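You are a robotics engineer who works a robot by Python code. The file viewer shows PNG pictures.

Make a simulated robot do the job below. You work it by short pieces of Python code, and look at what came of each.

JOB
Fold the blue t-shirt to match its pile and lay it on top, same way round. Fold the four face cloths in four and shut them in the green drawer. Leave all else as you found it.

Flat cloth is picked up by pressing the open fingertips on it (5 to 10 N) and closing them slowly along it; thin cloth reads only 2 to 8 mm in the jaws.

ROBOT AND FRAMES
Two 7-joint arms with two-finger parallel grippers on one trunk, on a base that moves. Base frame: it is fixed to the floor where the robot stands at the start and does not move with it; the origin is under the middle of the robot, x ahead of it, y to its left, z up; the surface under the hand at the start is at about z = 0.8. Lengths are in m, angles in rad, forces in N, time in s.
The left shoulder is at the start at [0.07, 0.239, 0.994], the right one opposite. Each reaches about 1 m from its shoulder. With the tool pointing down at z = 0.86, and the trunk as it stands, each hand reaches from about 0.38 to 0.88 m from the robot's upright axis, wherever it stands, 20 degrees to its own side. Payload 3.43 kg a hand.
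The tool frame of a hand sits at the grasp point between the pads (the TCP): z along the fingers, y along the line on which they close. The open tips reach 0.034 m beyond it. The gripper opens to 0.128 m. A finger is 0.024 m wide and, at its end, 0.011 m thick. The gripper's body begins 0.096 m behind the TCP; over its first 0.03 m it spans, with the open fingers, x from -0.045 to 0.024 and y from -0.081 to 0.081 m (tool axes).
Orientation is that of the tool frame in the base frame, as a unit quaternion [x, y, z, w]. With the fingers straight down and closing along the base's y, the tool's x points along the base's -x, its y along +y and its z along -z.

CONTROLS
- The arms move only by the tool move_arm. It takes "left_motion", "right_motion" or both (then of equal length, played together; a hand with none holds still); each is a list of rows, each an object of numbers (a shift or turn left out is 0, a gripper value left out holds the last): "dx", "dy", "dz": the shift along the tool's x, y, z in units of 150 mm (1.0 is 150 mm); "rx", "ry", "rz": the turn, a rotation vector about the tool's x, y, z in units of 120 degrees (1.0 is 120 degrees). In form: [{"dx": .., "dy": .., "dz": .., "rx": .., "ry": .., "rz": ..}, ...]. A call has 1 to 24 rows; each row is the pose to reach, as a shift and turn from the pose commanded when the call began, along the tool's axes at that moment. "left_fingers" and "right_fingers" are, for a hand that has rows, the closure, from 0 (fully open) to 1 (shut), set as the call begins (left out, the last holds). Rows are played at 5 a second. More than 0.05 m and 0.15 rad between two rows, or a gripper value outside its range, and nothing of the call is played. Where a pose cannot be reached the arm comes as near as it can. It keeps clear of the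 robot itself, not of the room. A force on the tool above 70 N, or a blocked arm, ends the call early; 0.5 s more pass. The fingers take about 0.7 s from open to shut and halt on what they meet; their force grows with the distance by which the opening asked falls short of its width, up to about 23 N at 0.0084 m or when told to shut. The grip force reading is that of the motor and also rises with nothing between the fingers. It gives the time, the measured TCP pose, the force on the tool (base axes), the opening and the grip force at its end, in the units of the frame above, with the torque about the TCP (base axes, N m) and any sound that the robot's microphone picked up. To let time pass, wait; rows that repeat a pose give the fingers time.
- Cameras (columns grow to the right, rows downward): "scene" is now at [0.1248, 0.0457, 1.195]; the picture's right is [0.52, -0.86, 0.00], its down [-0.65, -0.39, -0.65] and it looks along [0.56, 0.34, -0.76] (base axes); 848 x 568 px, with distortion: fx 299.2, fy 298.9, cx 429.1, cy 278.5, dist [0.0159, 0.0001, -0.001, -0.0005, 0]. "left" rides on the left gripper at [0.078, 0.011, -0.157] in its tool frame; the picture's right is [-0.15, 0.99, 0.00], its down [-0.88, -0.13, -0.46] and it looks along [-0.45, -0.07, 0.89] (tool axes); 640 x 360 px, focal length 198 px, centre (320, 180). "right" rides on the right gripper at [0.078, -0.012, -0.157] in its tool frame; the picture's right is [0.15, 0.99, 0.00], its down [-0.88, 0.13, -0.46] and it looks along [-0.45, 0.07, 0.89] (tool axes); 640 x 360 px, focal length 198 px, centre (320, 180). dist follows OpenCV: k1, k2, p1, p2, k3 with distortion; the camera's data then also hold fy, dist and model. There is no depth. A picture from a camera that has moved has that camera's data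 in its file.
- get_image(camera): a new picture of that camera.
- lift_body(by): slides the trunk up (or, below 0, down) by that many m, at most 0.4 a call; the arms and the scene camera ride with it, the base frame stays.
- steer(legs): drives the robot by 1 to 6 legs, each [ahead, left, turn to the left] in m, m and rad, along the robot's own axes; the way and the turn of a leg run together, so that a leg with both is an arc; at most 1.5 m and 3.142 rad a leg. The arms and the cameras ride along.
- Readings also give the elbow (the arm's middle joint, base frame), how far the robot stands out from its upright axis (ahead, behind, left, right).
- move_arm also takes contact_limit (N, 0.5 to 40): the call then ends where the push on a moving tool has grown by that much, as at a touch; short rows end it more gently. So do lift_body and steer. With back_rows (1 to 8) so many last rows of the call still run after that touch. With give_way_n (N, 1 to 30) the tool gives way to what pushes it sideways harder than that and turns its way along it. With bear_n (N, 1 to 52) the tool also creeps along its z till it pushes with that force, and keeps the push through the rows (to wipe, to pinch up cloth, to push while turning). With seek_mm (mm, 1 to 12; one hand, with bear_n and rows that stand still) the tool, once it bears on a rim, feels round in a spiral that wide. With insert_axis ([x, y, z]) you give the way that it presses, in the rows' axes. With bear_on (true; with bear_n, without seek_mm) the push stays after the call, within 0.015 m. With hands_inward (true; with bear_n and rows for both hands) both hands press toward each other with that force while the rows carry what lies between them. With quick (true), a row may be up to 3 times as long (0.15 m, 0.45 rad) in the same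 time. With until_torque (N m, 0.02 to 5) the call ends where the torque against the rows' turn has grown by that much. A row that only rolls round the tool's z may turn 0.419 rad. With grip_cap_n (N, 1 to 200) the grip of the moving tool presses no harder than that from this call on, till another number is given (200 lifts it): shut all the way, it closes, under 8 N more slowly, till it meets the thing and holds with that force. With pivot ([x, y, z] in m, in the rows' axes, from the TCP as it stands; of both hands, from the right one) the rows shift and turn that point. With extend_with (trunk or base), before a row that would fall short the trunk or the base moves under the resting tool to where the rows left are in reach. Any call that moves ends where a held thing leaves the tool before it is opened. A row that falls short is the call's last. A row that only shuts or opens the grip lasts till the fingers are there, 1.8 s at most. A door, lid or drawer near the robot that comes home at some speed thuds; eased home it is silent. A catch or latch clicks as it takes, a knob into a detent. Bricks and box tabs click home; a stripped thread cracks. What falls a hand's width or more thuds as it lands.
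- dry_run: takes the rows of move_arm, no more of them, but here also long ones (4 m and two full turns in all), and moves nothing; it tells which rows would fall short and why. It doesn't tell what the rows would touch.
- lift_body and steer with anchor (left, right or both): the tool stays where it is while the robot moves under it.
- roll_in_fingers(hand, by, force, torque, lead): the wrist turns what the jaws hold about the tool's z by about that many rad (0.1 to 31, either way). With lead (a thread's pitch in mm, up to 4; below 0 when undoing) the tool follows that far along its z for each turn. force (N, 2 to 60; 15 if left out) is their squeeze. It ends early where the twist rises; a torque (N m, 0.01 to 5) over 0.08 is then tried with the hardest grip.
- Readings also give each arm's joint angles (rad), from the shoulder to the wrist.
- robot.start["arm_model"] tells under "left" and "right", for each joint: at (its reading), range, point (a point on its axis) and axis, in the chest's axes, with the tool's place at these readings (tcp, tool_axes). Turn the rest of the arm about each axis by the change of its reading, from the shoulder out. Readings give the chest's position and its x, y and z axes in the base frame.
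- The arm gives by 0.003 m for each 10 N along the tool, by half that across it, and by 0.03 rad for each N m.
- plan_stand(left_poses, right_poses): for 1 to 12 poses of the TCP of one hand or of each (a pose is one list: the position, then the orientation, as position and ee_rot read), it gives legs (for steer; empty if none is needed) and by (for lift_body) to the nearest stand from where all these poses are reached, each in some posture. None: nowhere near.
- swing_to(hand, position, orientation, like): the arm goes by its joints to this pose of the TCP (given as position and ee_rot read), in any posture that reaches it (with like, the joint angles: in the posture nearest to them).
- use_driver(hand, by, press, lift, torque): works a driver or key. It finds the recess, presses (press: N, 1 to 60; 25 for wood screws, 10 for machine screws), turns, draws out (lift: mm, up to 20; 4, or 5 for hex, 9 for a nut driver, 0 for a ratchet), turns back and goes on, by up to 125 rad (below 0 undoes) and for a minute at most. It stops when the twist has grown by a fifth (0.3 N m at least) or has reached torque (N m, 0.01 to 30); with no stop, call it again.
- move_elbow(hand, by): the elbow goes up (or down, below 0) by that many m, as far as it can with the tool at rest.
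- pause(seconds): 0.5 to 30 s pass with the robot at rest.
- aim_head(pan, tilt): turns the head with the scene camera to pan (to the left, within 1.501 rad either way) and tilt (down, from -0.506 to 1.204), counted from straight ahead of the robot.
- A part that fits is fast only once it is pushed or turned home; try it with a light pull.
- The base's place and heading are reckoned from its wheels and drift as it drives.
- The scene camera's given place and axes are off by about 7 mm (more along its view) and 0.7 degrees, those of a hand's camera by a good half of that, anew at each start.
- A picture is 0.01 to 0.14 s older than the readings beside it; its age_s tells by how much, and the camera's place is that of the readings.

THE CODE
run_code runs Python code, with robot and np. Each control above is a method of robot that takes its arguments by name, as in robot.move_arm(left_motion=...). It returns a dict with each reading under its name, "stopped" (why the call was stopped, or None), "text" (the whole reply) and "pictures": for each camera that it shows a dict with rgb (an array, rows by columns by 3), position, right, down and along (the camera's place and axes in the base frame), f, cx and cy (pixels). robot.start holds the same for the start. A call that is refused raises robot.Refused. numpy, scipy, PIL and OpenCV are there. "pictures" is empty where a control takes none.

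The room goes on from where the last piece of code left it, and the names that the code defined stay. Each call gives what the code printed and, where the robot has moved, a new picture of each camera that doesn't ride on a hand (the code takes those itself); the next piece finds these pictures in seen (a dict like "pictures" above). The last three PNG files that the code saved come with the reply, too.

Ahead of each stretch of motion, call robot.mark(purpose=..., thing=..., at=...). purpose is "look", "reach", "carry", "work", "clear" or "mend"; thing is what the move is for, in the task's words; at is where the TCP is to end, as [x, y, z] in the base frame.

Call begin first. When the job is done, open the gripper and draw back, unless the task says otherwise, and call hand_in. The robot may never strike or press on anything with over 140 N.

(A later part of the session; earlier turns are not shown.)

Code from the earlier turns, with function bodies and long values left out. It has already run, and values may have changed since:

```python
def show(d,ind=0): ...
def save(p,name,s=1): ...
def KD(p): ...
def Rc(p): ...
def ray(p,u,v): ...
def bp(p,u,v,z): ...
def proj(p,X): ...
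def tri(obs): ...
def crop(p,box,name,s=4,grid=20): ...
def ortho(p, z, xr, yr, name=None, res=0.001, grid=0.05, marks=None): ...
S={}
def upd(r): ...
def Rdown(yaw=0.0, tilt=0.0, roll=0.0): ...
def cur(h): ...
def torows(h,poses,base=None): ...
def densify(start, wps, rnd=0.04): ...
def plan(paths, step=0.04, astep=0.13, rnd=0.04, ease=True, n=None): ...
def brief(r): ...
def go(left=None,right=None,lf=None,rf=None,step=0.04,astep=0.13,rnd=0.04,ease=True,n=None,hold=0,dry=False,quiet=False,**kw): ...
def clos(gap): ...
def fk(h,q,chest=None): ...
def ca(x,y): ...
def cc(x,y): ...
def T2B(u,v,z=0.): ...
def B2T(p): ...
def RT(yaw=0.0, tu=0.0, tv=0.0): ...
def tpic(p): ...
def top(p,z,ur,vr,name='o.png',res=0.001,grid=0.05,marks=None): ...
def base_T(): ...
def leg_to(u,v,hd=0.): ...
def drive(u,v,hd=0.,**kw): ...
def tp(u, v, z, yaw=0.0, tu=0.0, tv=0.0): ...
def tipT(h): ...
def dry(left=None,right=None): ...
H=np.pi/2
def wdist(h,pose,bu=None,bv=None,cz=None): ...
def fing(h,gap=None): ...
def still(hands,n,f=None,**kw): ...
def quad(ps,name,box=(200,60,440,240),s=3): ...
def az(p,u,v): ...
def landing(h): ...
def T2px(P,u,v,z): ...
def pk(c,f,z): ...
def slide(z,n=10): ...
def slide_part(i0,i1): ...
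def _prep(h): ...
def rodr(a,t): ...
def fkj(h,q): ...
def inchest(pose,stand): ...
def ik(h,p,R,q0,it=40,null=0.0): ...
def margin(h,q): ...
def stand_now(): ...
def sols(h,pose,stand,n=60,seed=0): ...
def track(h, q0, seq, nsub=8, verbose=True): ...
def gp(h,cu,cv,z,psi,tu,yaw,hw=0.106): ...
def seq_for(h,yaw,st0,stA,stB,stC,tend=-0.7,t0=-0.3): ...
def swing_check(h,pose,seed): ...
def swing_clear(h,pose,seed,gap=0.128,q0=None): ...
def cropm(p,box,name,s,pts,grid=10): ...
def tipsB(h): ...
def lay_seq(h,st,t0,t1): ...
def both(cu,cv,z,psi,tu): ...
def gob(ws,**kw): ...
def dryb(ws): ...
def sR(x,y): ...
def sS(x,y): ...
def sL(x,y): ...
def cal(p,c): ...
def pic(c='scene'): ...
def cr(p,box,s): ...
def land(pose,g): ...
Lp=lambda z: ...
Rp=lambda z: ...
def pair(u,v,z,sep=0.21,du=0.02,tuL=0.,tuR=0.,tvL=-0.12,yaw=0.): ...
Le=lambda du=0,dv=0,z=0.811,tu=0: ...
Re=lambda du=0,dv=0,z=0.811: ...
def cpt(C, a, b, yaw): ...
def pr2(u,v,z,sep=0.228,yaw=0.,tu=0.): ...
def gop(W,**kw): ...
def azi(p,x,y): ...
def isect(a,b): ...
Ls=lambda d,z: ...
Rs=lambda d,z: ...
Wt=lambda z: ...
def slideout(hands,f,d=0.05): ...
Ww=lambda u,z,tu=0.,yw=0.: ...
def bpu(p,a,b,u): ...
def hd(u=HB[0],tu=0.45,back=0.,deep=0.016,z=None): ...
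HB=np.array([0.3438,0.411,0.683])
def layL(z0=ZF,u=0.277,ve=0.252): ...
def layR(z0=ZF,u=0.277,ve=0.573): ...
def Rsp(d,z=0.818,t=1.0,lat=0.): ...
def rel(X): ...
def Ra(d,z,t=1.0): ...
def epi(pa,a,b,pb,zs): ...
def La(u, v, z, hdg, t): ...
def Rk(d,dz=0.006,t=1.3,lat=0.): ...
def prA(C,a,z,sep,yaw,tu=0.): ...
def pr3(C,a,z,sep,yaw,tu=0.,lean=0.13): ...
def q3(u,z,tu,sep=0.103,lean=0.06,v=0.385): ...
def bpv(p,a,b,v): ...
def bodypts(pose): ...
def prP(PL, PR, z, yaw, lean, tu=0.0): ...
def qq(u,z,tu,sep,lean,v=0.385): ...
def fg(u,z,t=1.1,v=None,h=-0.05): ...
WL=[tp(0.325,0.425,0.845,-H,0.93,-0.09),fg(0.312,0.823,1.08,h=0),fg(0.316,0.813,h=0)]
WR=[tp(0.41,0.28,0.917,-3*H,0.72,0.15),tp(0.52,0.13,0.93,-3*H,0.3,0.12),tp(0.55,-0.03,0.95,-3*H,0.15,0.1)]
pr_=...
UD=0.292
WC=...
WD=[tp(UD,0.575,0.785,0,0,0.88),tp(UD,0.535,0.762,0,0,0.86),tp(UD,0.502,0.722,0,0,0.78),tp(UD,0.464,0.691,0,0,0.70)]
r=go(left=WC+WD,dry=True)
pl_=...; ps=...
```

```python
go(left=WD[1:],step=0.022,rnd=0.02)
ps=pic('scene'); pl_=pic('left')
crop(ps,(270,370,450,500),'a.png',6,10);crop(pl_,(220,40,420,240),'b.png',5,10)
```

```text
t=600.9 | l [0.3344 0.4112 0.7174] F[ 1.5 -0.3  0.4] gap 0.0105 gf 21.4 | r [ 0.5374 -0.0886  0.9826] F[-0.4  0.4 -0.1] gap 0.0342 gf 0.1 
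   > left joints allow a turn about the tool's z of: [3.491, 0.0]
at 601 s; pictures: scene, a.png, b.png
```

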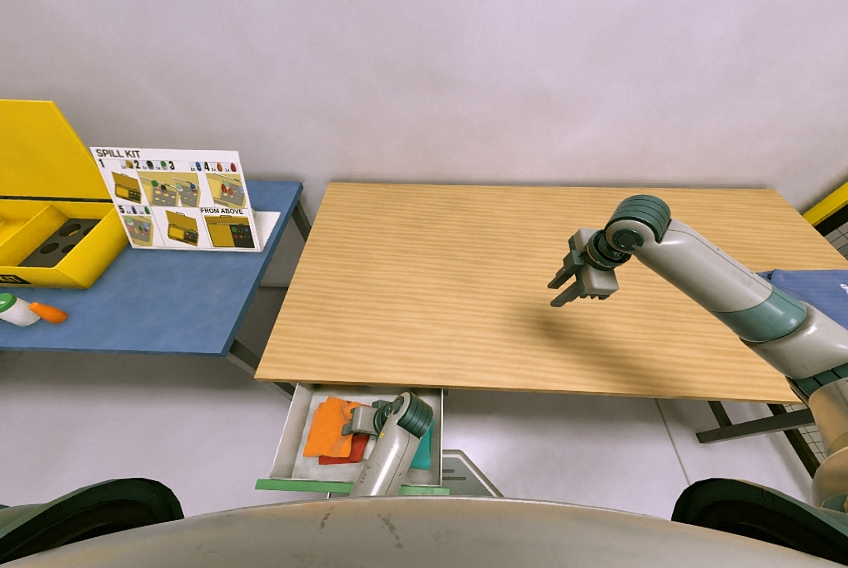

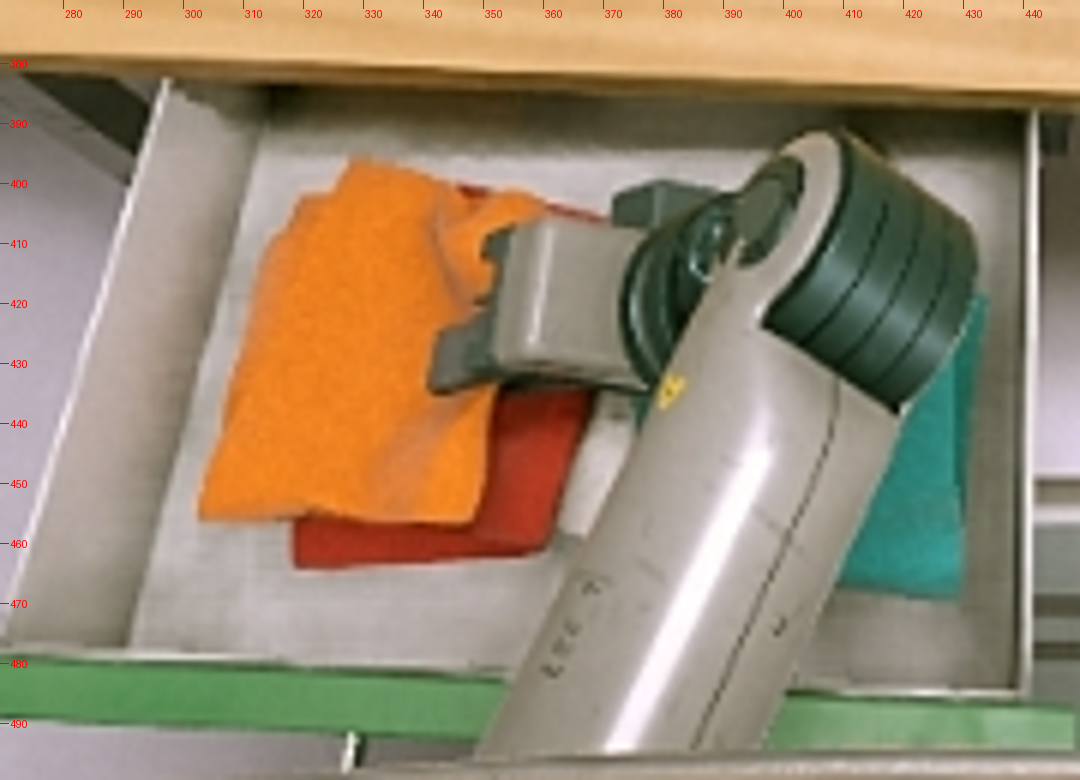

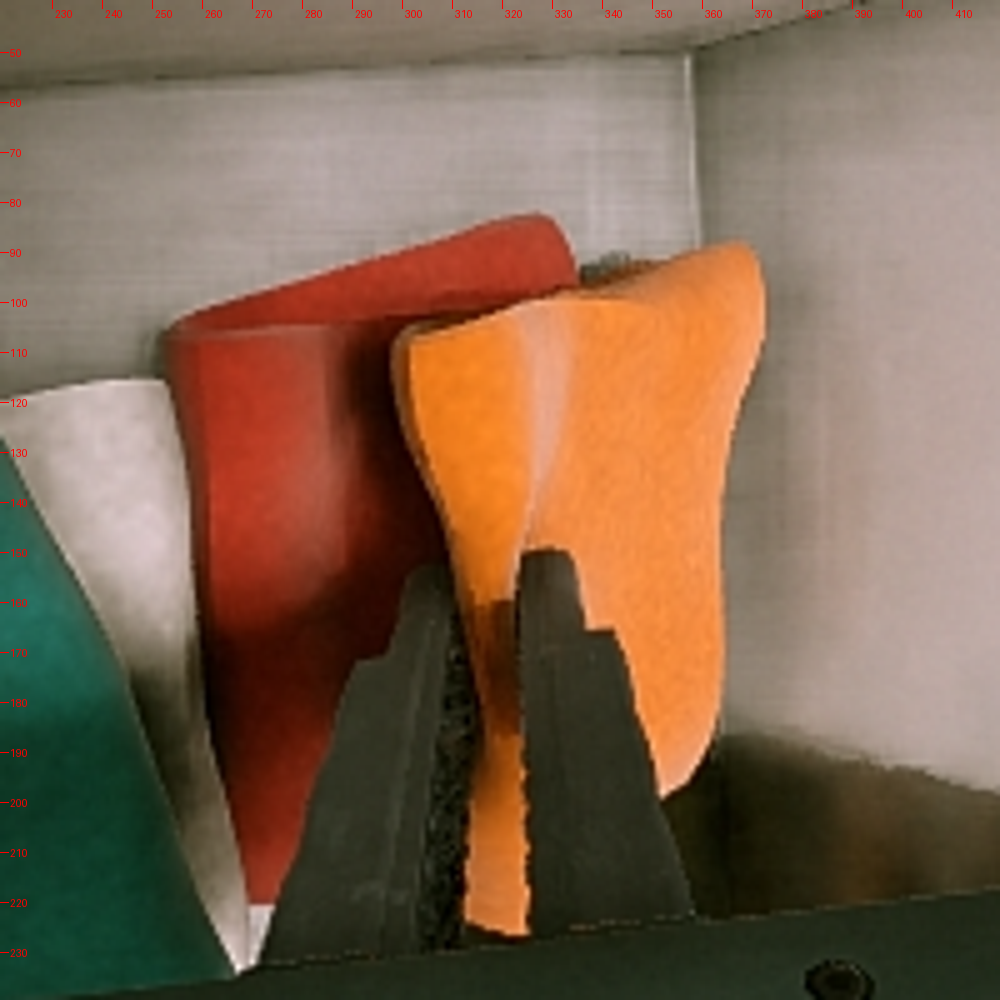

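```python
robot.mark(purpose="clear",thing="orange face cloth",at=[float(x) for x in tp(UD,0.438,0.722,0,0,0.70)[0]])
slideout(['left'],clos(0.032),0.042)
ps=pic('scene'); pl_=pic('left')
crop(ps,(270,370,450,500),'a.png',6,10);crop(pl_,(220,40,420,240),'b.png',5,10); top(ps,0.68,(0.16,0.42),(0.36,0.62),'c.png',0.0004)
plO=pl_
```

```text
t=602.6 | l [0.3322 0.3845 0.7488] F[ 1.8 -1.1  0. ] gap 0.0315 gf 0.0 | r [ 0.5373 -0.0885  0.9825] F[-0.4  0.3 -0.2] gap 0.0342 gf 0.0 
   > left joints allow a turn about the tool's z of: [3.316, 0.0]
at 603 s; pictures: scene, a.png, b.png, c.png
```

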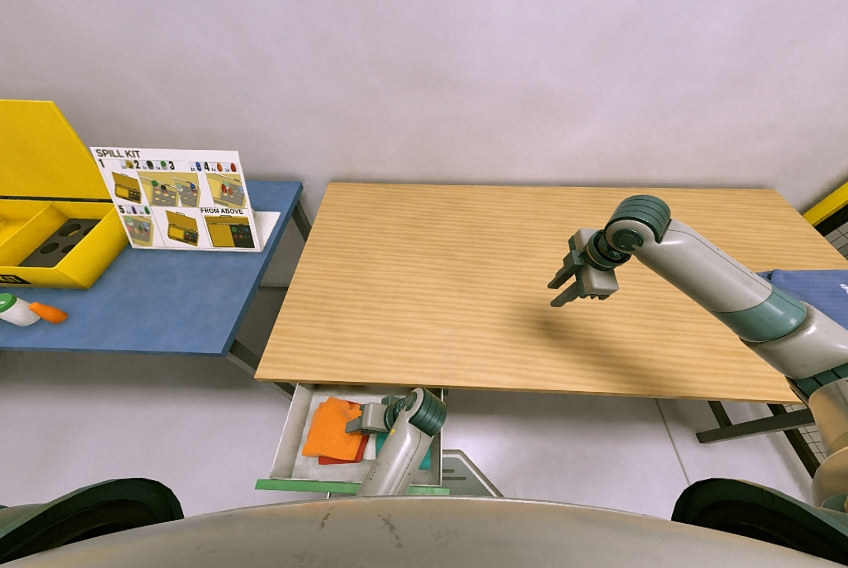

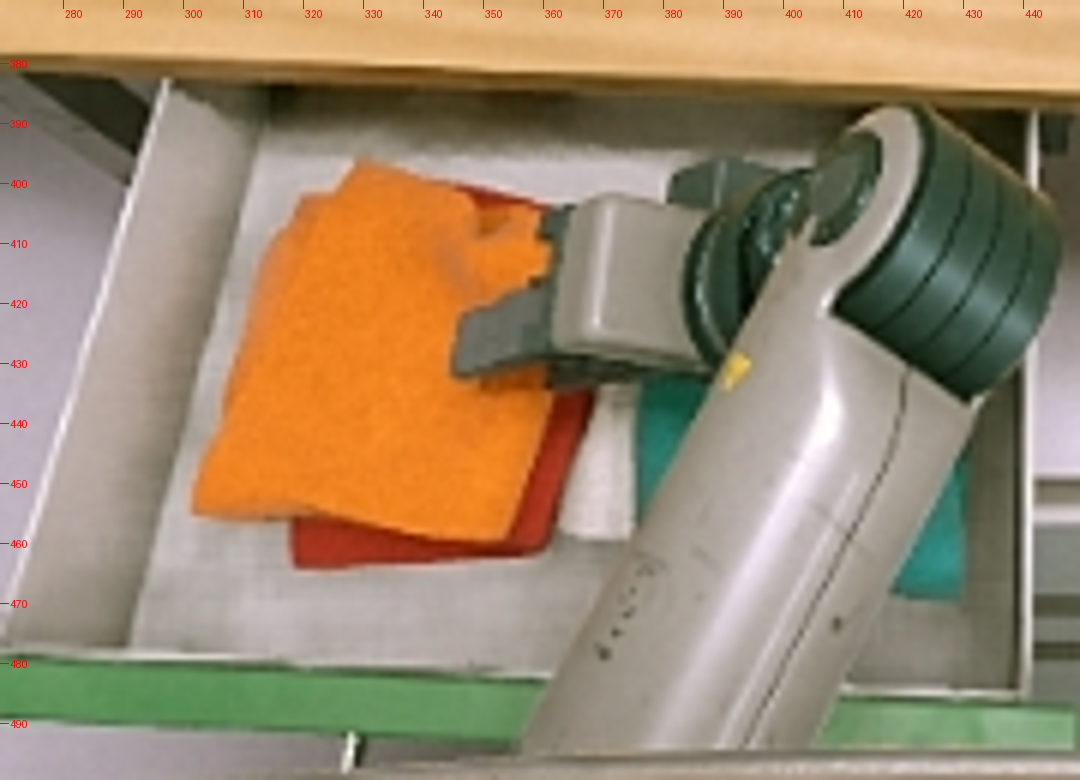

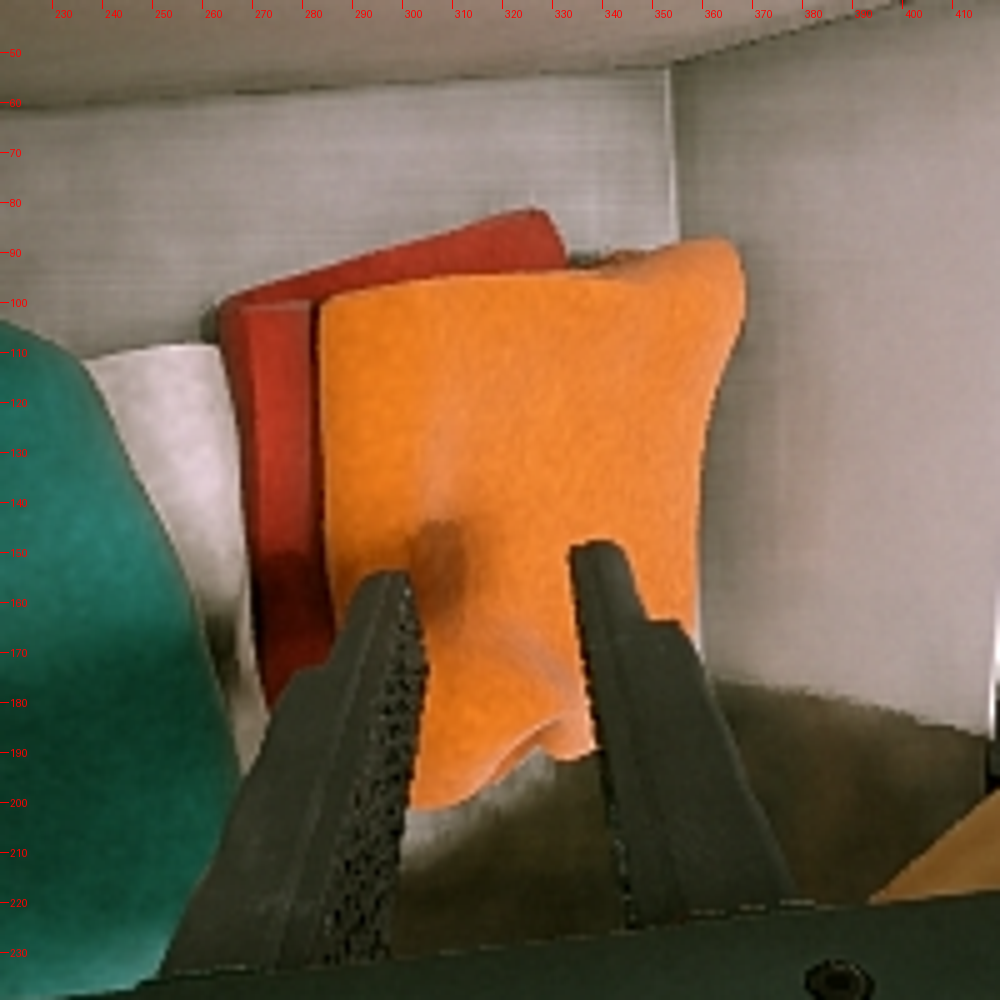

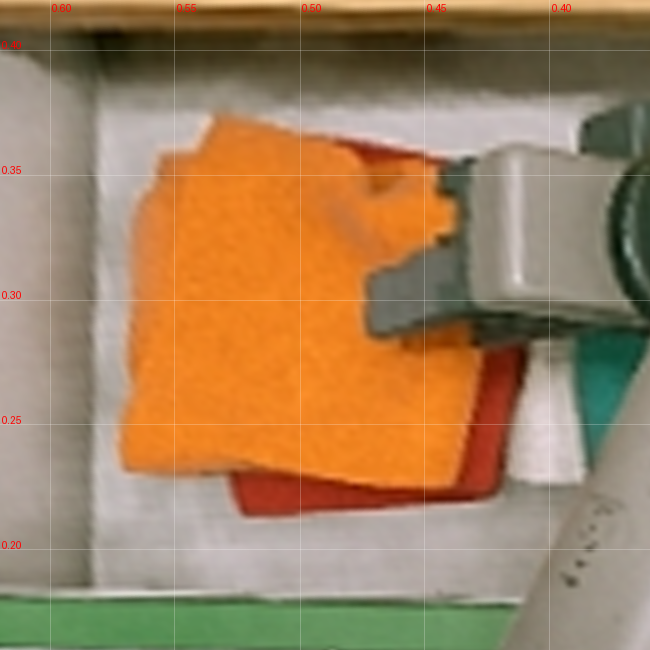

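```python
for nm,o in [('orange tube corner',[(ps,302,454),(pl_,368,99)]),('kink',[(ps,348,407),(pl_,329,183)]),('fold near',[(ps,353.5,459),(pl_,284,100)])]:
    X,e=tri(o); print(nm,np.round(B2T(X),4),e)
print('HB',HB)
WH=[tp(0.285,0.44,0.785,-0.35,0.1,0.45),tp(0.22,0.41,0.812,-H+0.45,0.2,0.15),tp(0.125,0.40,0.795,-H,0.35,0),tp(0.108,0.412,0.722,-H,0.45,0)]
r=go(left=WH,dry=True)
for w in WH: 
    p,R=w; print(np.round(B2T(p-R.apply([0,0,0.236])),3))
print(np.round(B2T(hd(0.124,deep=0.018)[0]),3))
```

```text
orange tube corner [0.2422 0.5666 0.6865] [0.0085, 0.0085]
kink [0.3455 0.4747 0.6862] [0.0005, 0.0005]
fold near [0.2288 0.4413 0.6702] [0.0015, 0.0015]
HB [0.3438 0.411  0.683 ]
dry 16 rows: left hand would fall short: row 11 (row 11: joint 4 at its end (1 is at the shoulder); short by 0.009 m and 0.052 rad; another posture of the arm reaches the last pose; with extend_with the robot looks for a place from which the rows are in reach)
[0.259 0.323 1.027]
[0.167 0.37  1.074]
[0.032 0.4   1.049]
[-0.009  0.412  0.965]
[0.117 0.411 0.697]
at 603 s; pictures: scene
```

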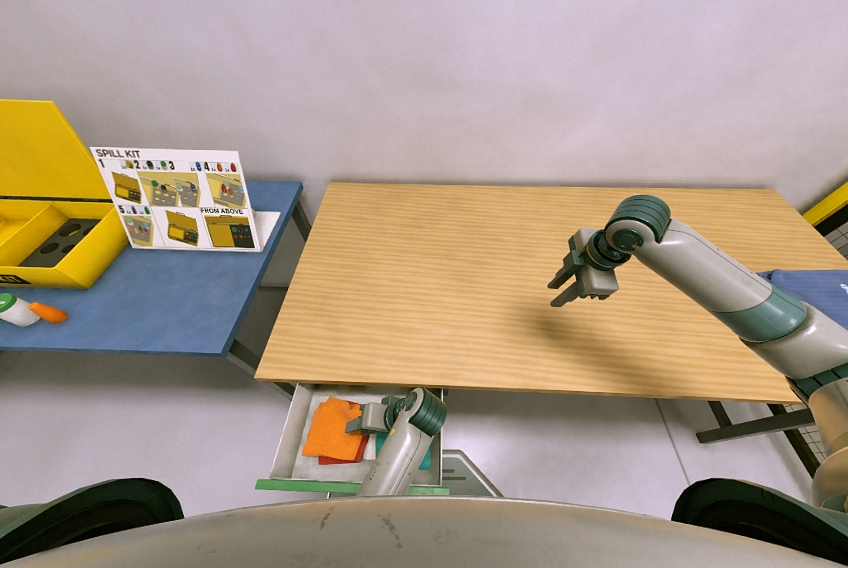

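```python
WH=[tp(0.285,0.43,0.78,-0.35,0.1,0.45),tp(0.225,0.39,0.802,-H+0.45,0.22,0.15),tp(0.118,0.39,0.79,-H,0.35,0),tp(0.108,0.412,0.722,-H,0.45,0)]
r=go(left=WH,dry=True)
if 'every row' in r['text']:
    robot.mark(purpose="reach",thing="green drawer",at=[float(x) for x in hd(0.124,deep=0.018)[0]])
    go(left=WH,lf=clos(0.036),rnd=0.025,step=0.035)
    ps=pic('scene'); pl_=pic('left')
    crop(ps,(250,370,470,510),'a.png',6,10); save(pl_,'b.png',2); top(ps,0.68,(0.14,0.42),(0.2,0.62),'c.png',0.0004)
    print(tipT('left'),B2T(S['left_elbow']))
```

```text
dry 16 rows: every row is in reach
t=606.4 | l [0.134  0.4002 0.7538] F[ 1.2 -0.1 -0.3] gap 0.0357 gf 0.1 | r [ 0.5373 -0.0882  0.9827] F[-0.4  0.  -0.8] gap 0.0342 gf 0.0 
   > left joints allow a turn about the tool's z of: [3.316, -2.094]
[0.1082 0.4116 0.7232] [-0.1798  0.6804  1.083 ]
at 606 s; pictures: scene, a.png, b.png, c.png
```

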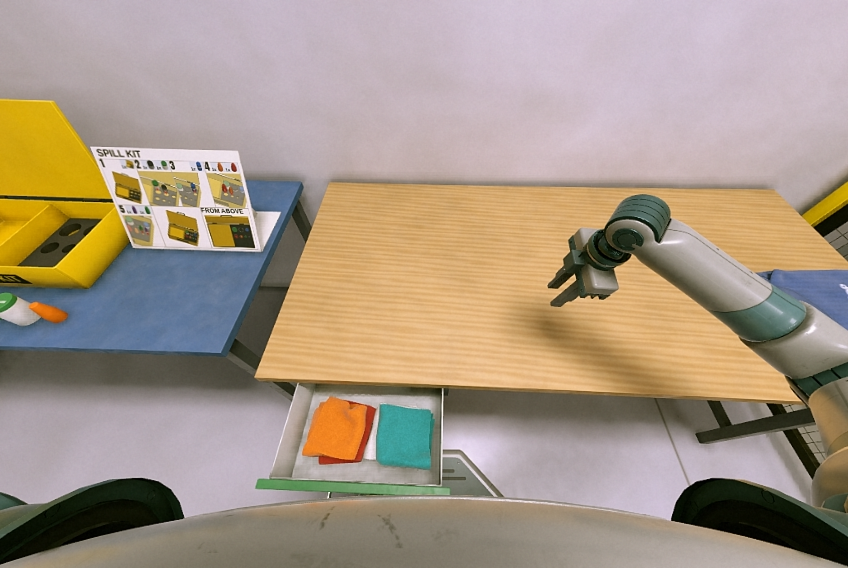

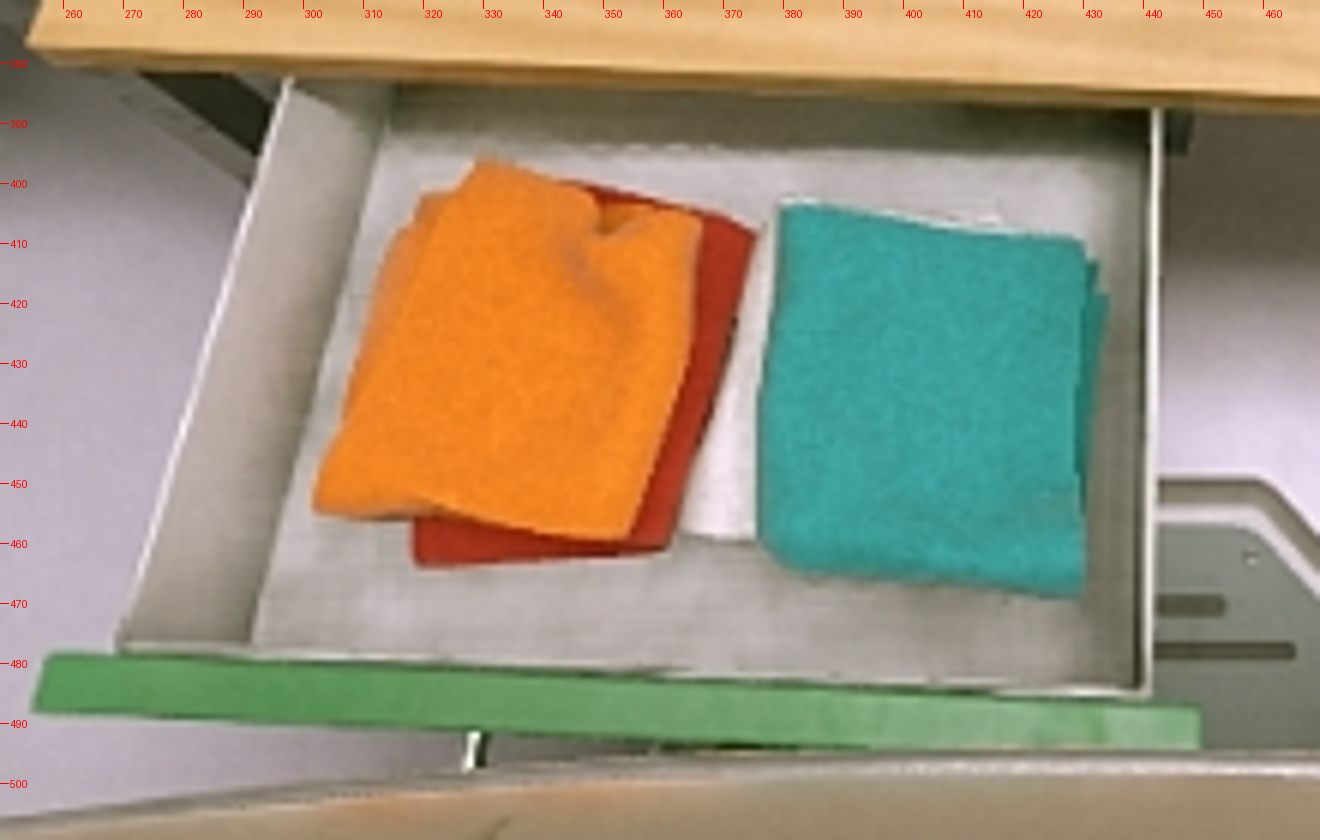

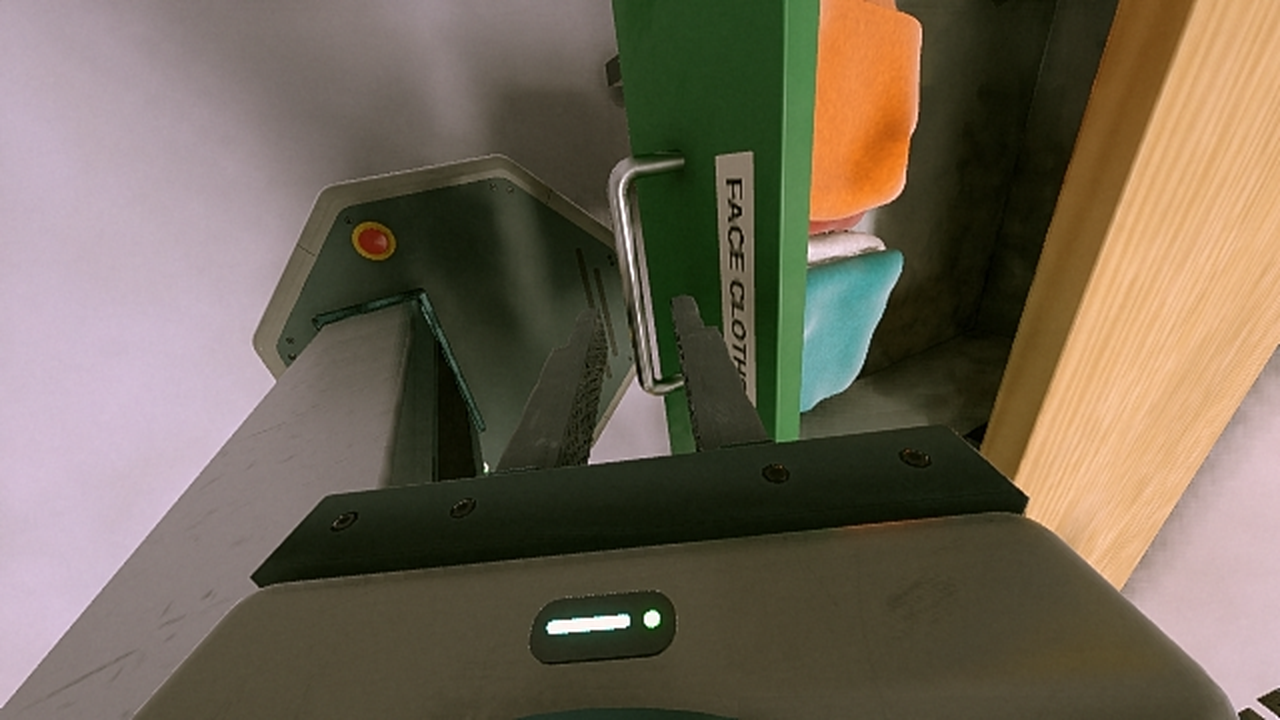

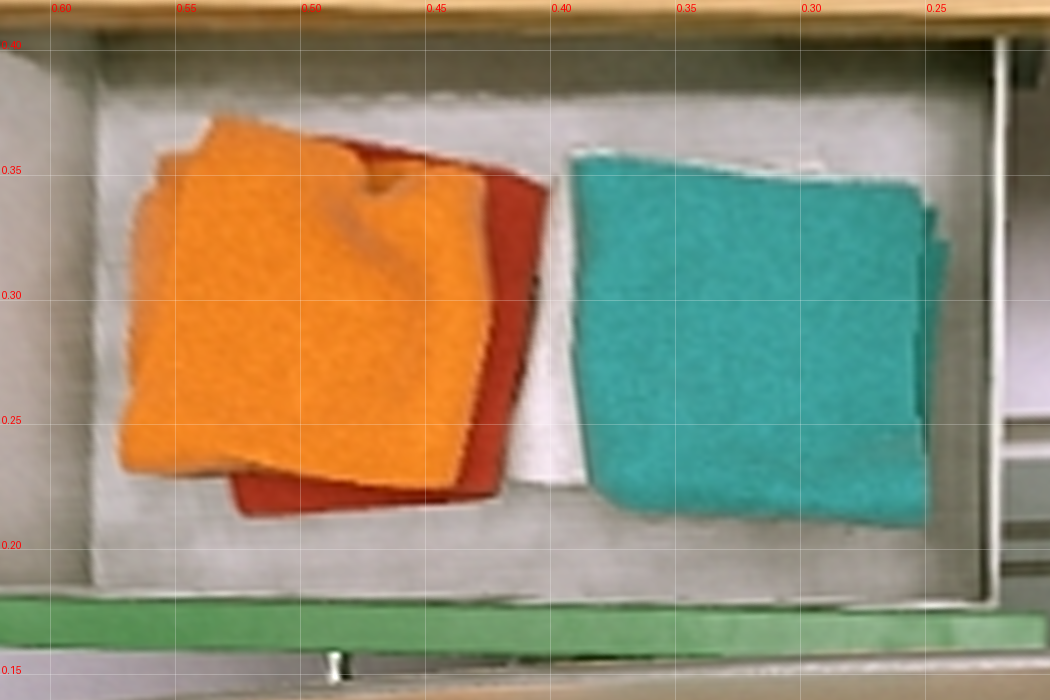

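```python
for a in[(319,150),(314,120),(323,175)]: print(np.round(B2T(bp(pl_,*a,0.683)),4))
r=go(left=[hd(0.124,deep=0.018),hd(0.3438,deep=0.018)],dry=True)
```

```text
[0.1263 0.4103 0.683 ]
[0.1258 0.4469 0.683 ]
[0.1265 0.3755 0.683 ]
dry 8 rows: every row is in reach
at 606 s; pictures: scene
```

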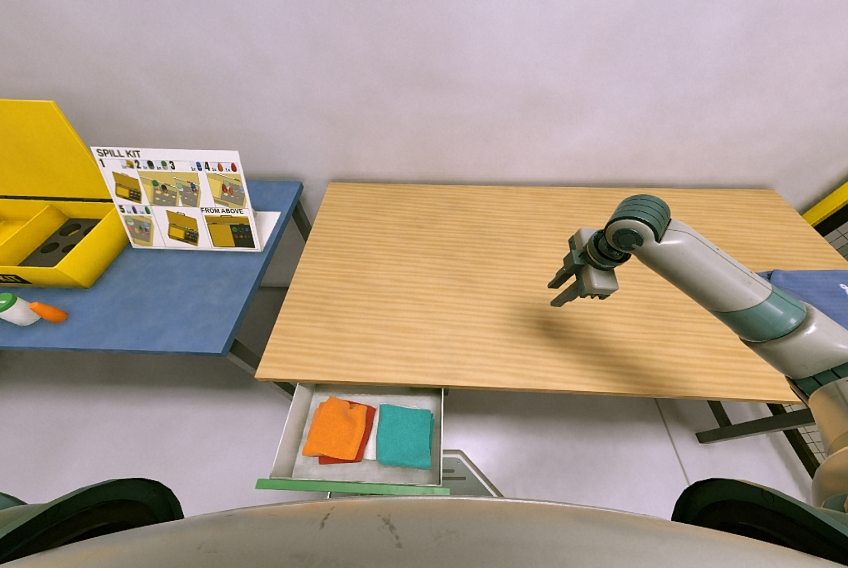

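```python
go(left=[hd(0.1245,deep=0.016)],lf=clos(0.032),step=0.02,contact_limit=12)
still(['left'],3,f=1.0,grip_cap_n=200)
if 0.006<S['left_finger_gap']<0.016:
    robot.mark(purpose="work",thing="green drawer",at=[float(x) for x in hd(0.3438,deep=0.016)[0]])
    go(left=[hd(0.331,deep=0.016)],step=0.017,give_way_n=8)
    print(tipT('left'))
    ps=pic('scene'); pl_=pic('left'); save(pl_,'b.png',2); crop(ps,(250,350,470,490),'a.png',5,10)
```

```text
t=609.2 | l [0.1565 0.3977 0.6985] F[ 0.3 -0.6  0.1] gap 0.0315 gf 0.1 | r [ 0.5375 -0.0882  0.9826] F[-0.5  0.  -0.6] gap 0.0342 gf 0.1 
   > left joints allow a turn about the tool's z of: [3.665, -1.92]
t=610.2 | l [0.1576 0.3976 0.6987] F[1.9 1.2 1.8] gap 0.0117 gf 22.8 | r [ 0.5375 -0.0882  0.9825] F[-0.3 -0.2 -0.7] gap 0.0342 gf 0.1 
   > left joints allow a turn about the tool's z of: [3.665, -1.92]
t=613.6 | l [0.3601 0.3747 0.6991] F[-3.1 -2.5  1.5] gap 0.0117 gf 23.7 | r [ 0.5372 -0.0886  0.9826] F[-0.4  0.  -0.7] gap 0.0342 gf 0.0 
   > left joints allow a turn about the tool's z of: [3.84, -1.92]
[0.3354 0.4087 0.6684]
at 614 s; pictures: scene, b.png, a.png
```

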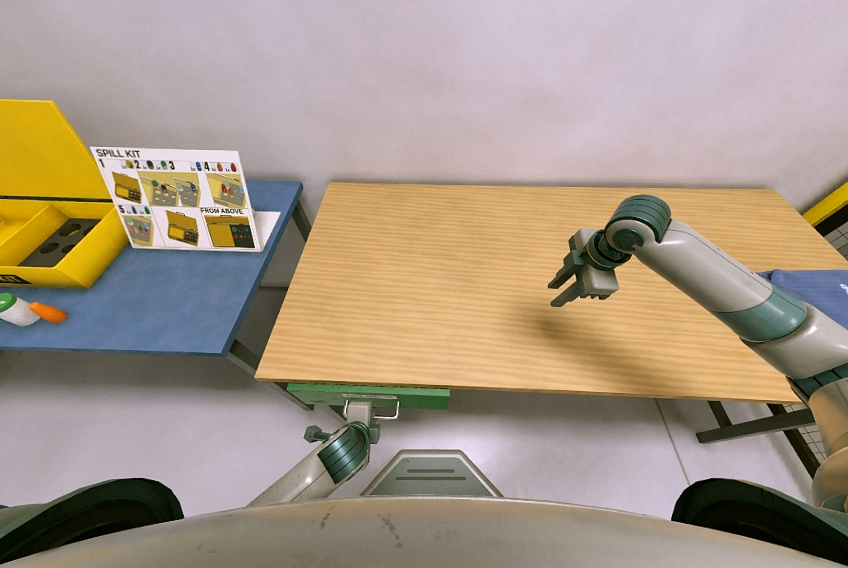

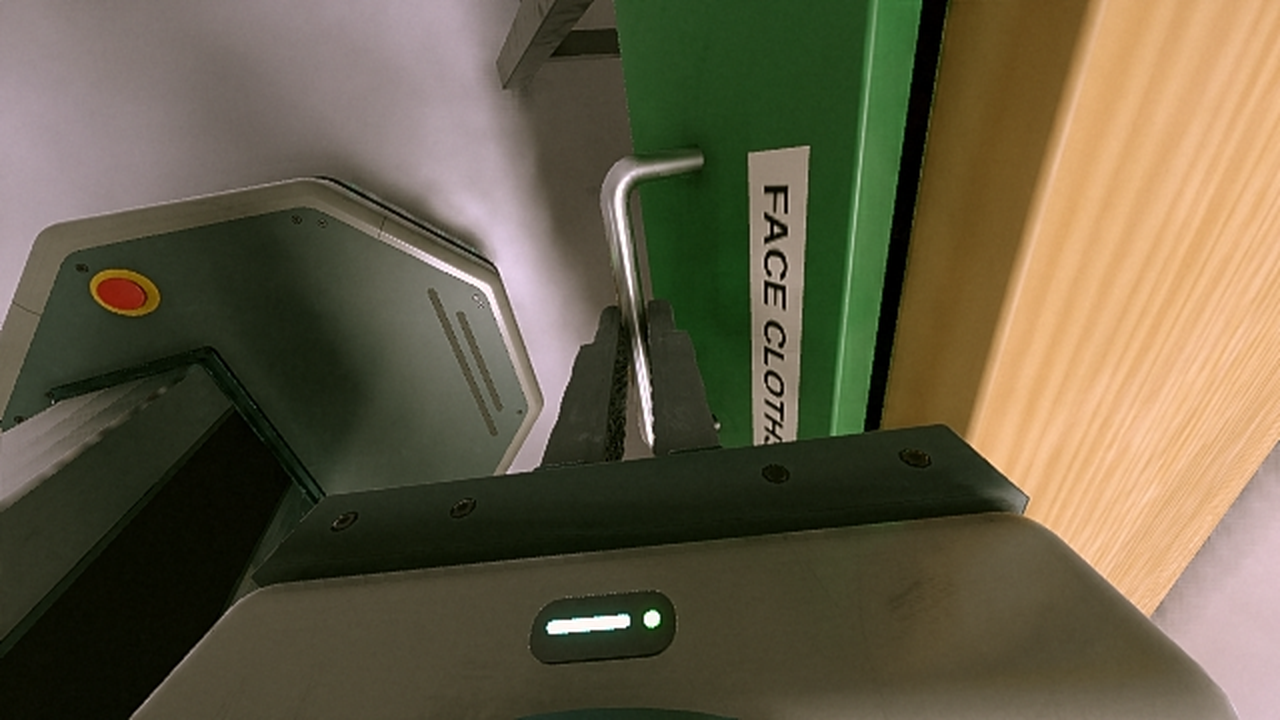

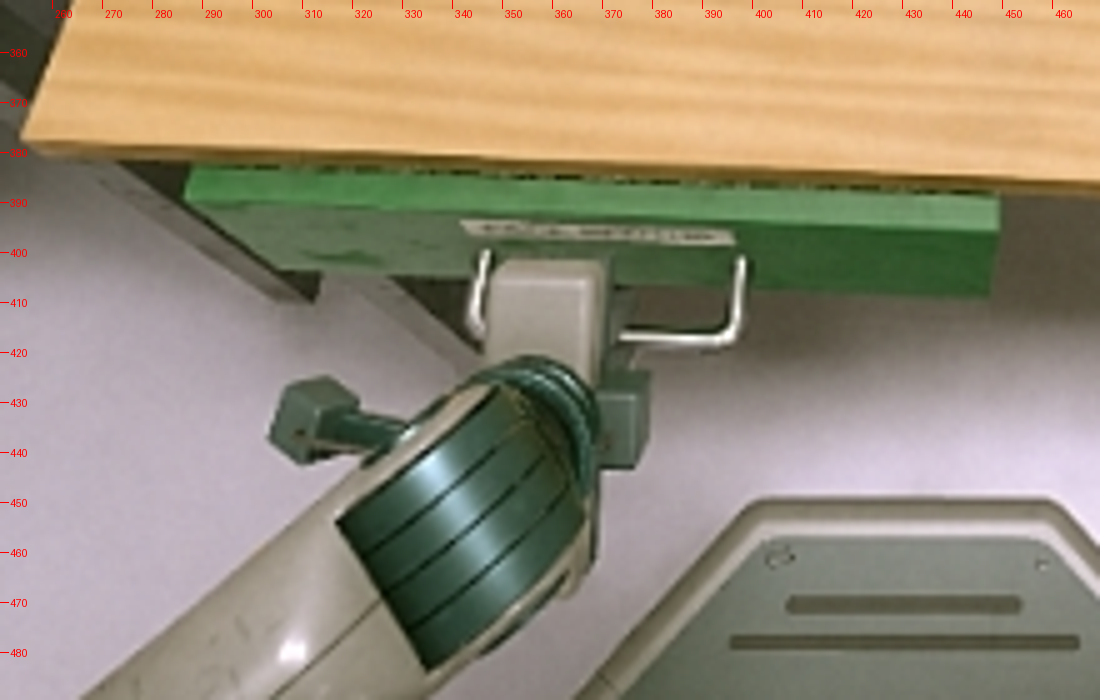

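```python
p,R=cur('left'); dv=T2B(1,0,0)-T2B(0,0,0)
rows=torows('left',[(p+dv*0.003*i,R) for i in range(1,9)])
r=upd(robot.move_arm(left_motion=rows,contact_limit=9)); brief(r)
print(tipT('left'), 'handle u', tipT('left')[0]-0.016*np.sin(0.45))
ps=pic('scene'); pl_=pic('left'); save(pl_,'b.png',2); crop(ps,(250,350,470,490),'a.png',5,10)
```

```text
t=616.0 | l [0.3785 0.3727 0.6991] F[-1.7 -2.5  0.3] gap 0.0117 gf 22.9 | r [ 0.5375 -0.0885  0.9826] F[-0.7 -0.2 -0.8] gap 0.0342 gf 0.1 
  STOPPED: stopped in row 8 (left hand): the force on the tool changed by as much as was asked; the commanded pose now lies on the row's line, as far along as the tool got
   > left joints allow a turn about the tool's z of: [3.84, -1.745]
   > heard: click
   > stopped in row 8 (left hand): the force on the tool changed by as much as was asked; the commanded pose now lies on the row's line, as far along as the tool got
[0.3539 0.4085 0.6684] handle u 0.3469625710825067
at 616 s; pictures: scene, b.png, a.png
```

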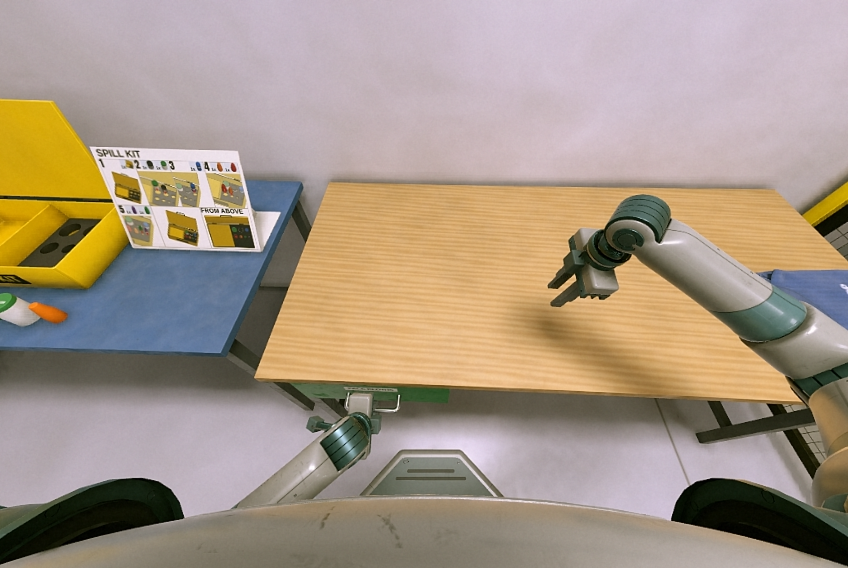

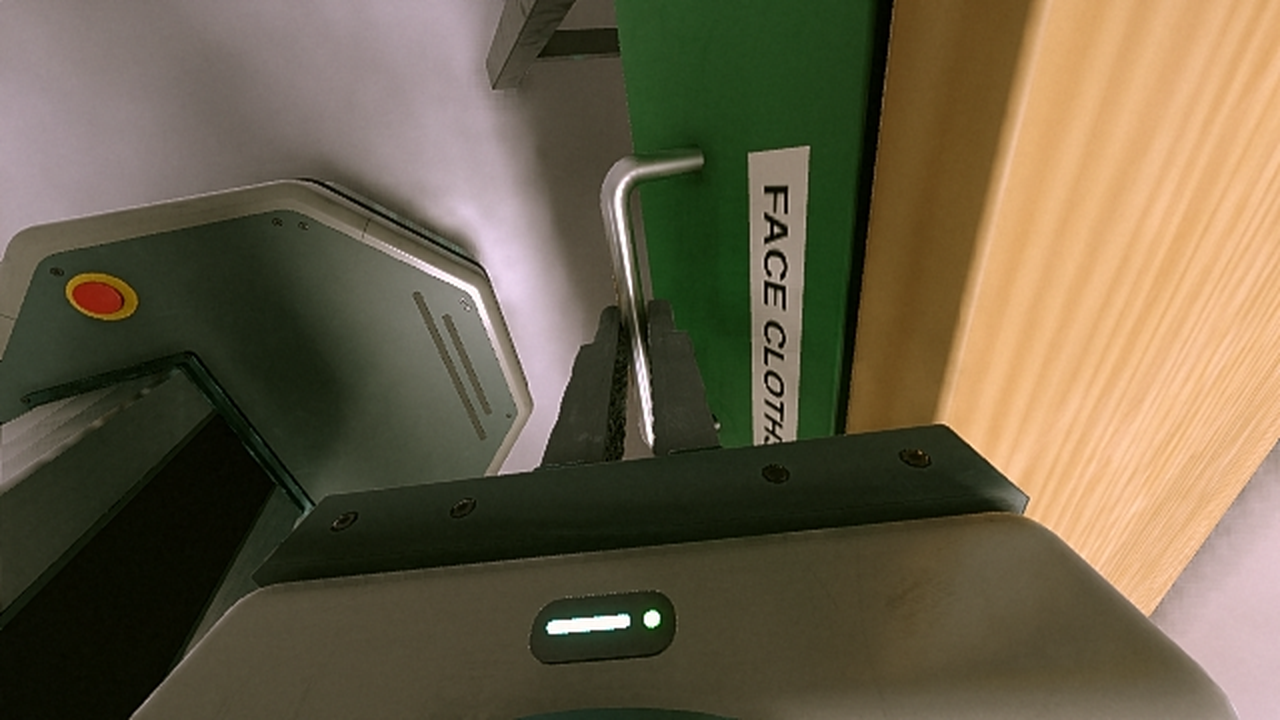

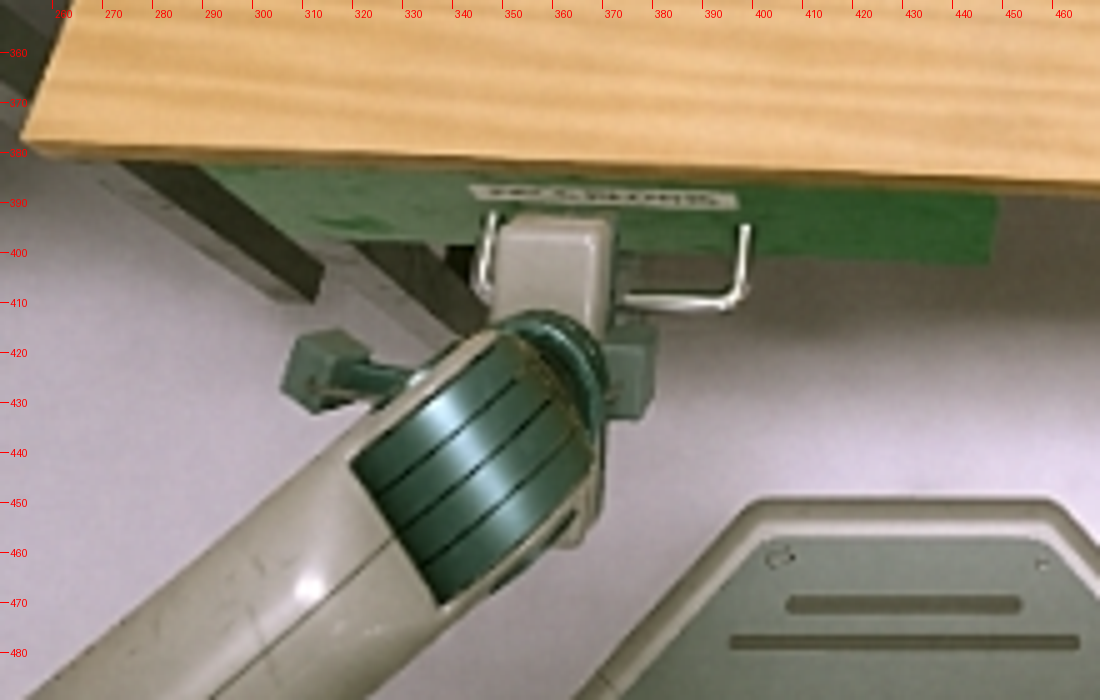

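```python
RESTL=tp(0.255,0.42,0.765,-H,0.45,0)
robot.mark(purpose="clear",thing="green drawer",at=[float(x) for x in RESTL[0]])
slideout(['left'],clos(0.03),0.05)
WRr=[tp(0.52,-0.05,0.96,-3*H,0.12,0.1)]
r=go(left=[RESTL],right=WRr,dry=True)
if 'every row' in r['text']:
    go(left=[RESTL],right=WRr,lf=0.0,rf=0.0,step=0.025)
ps=pic('scene'); pl_=pic('left'); pr_=pic('right')
save(ps,'a.png',1.6); save(pl_,'b.png',2); save(pr_,'c.png',2)
print(np.round(B2T(bp(ps,385,410,0.683)),4))
```

```text
t=617.6 | l [0.3573 0.3775 0.7432] F[ 1.2  0.5 -1.1] gap 0.0297 gf 0.0 | r [ 0.5372 -0.0884  0.9826] F[-0.5  0.  -0.6] gap 0.0342 gf 0.1 
   > left joints allow a turn about the tool's z of: [3.84, -1.92]
dry 4 rows: every row is in reach
t=619.2 | l [0.282  0.3924 0.7967] F[ 1.7  0.5 -1. ] gap 0.1281 gf 0.1 | r [ 0.5084 -0.1048  0.9935] F[-0.3  0.5 -0.9] gap 0.1281 gf 0.0 
   > left joints allow a turn about the tool's z of: [3.84, -2.269]
   > right joints allow a turn about the tool's z of: [3.665, -2.443]
[0.3413 0.3744 0.683 ]
at 619 s; pictures: scene, a.png, b.png, c.png
```

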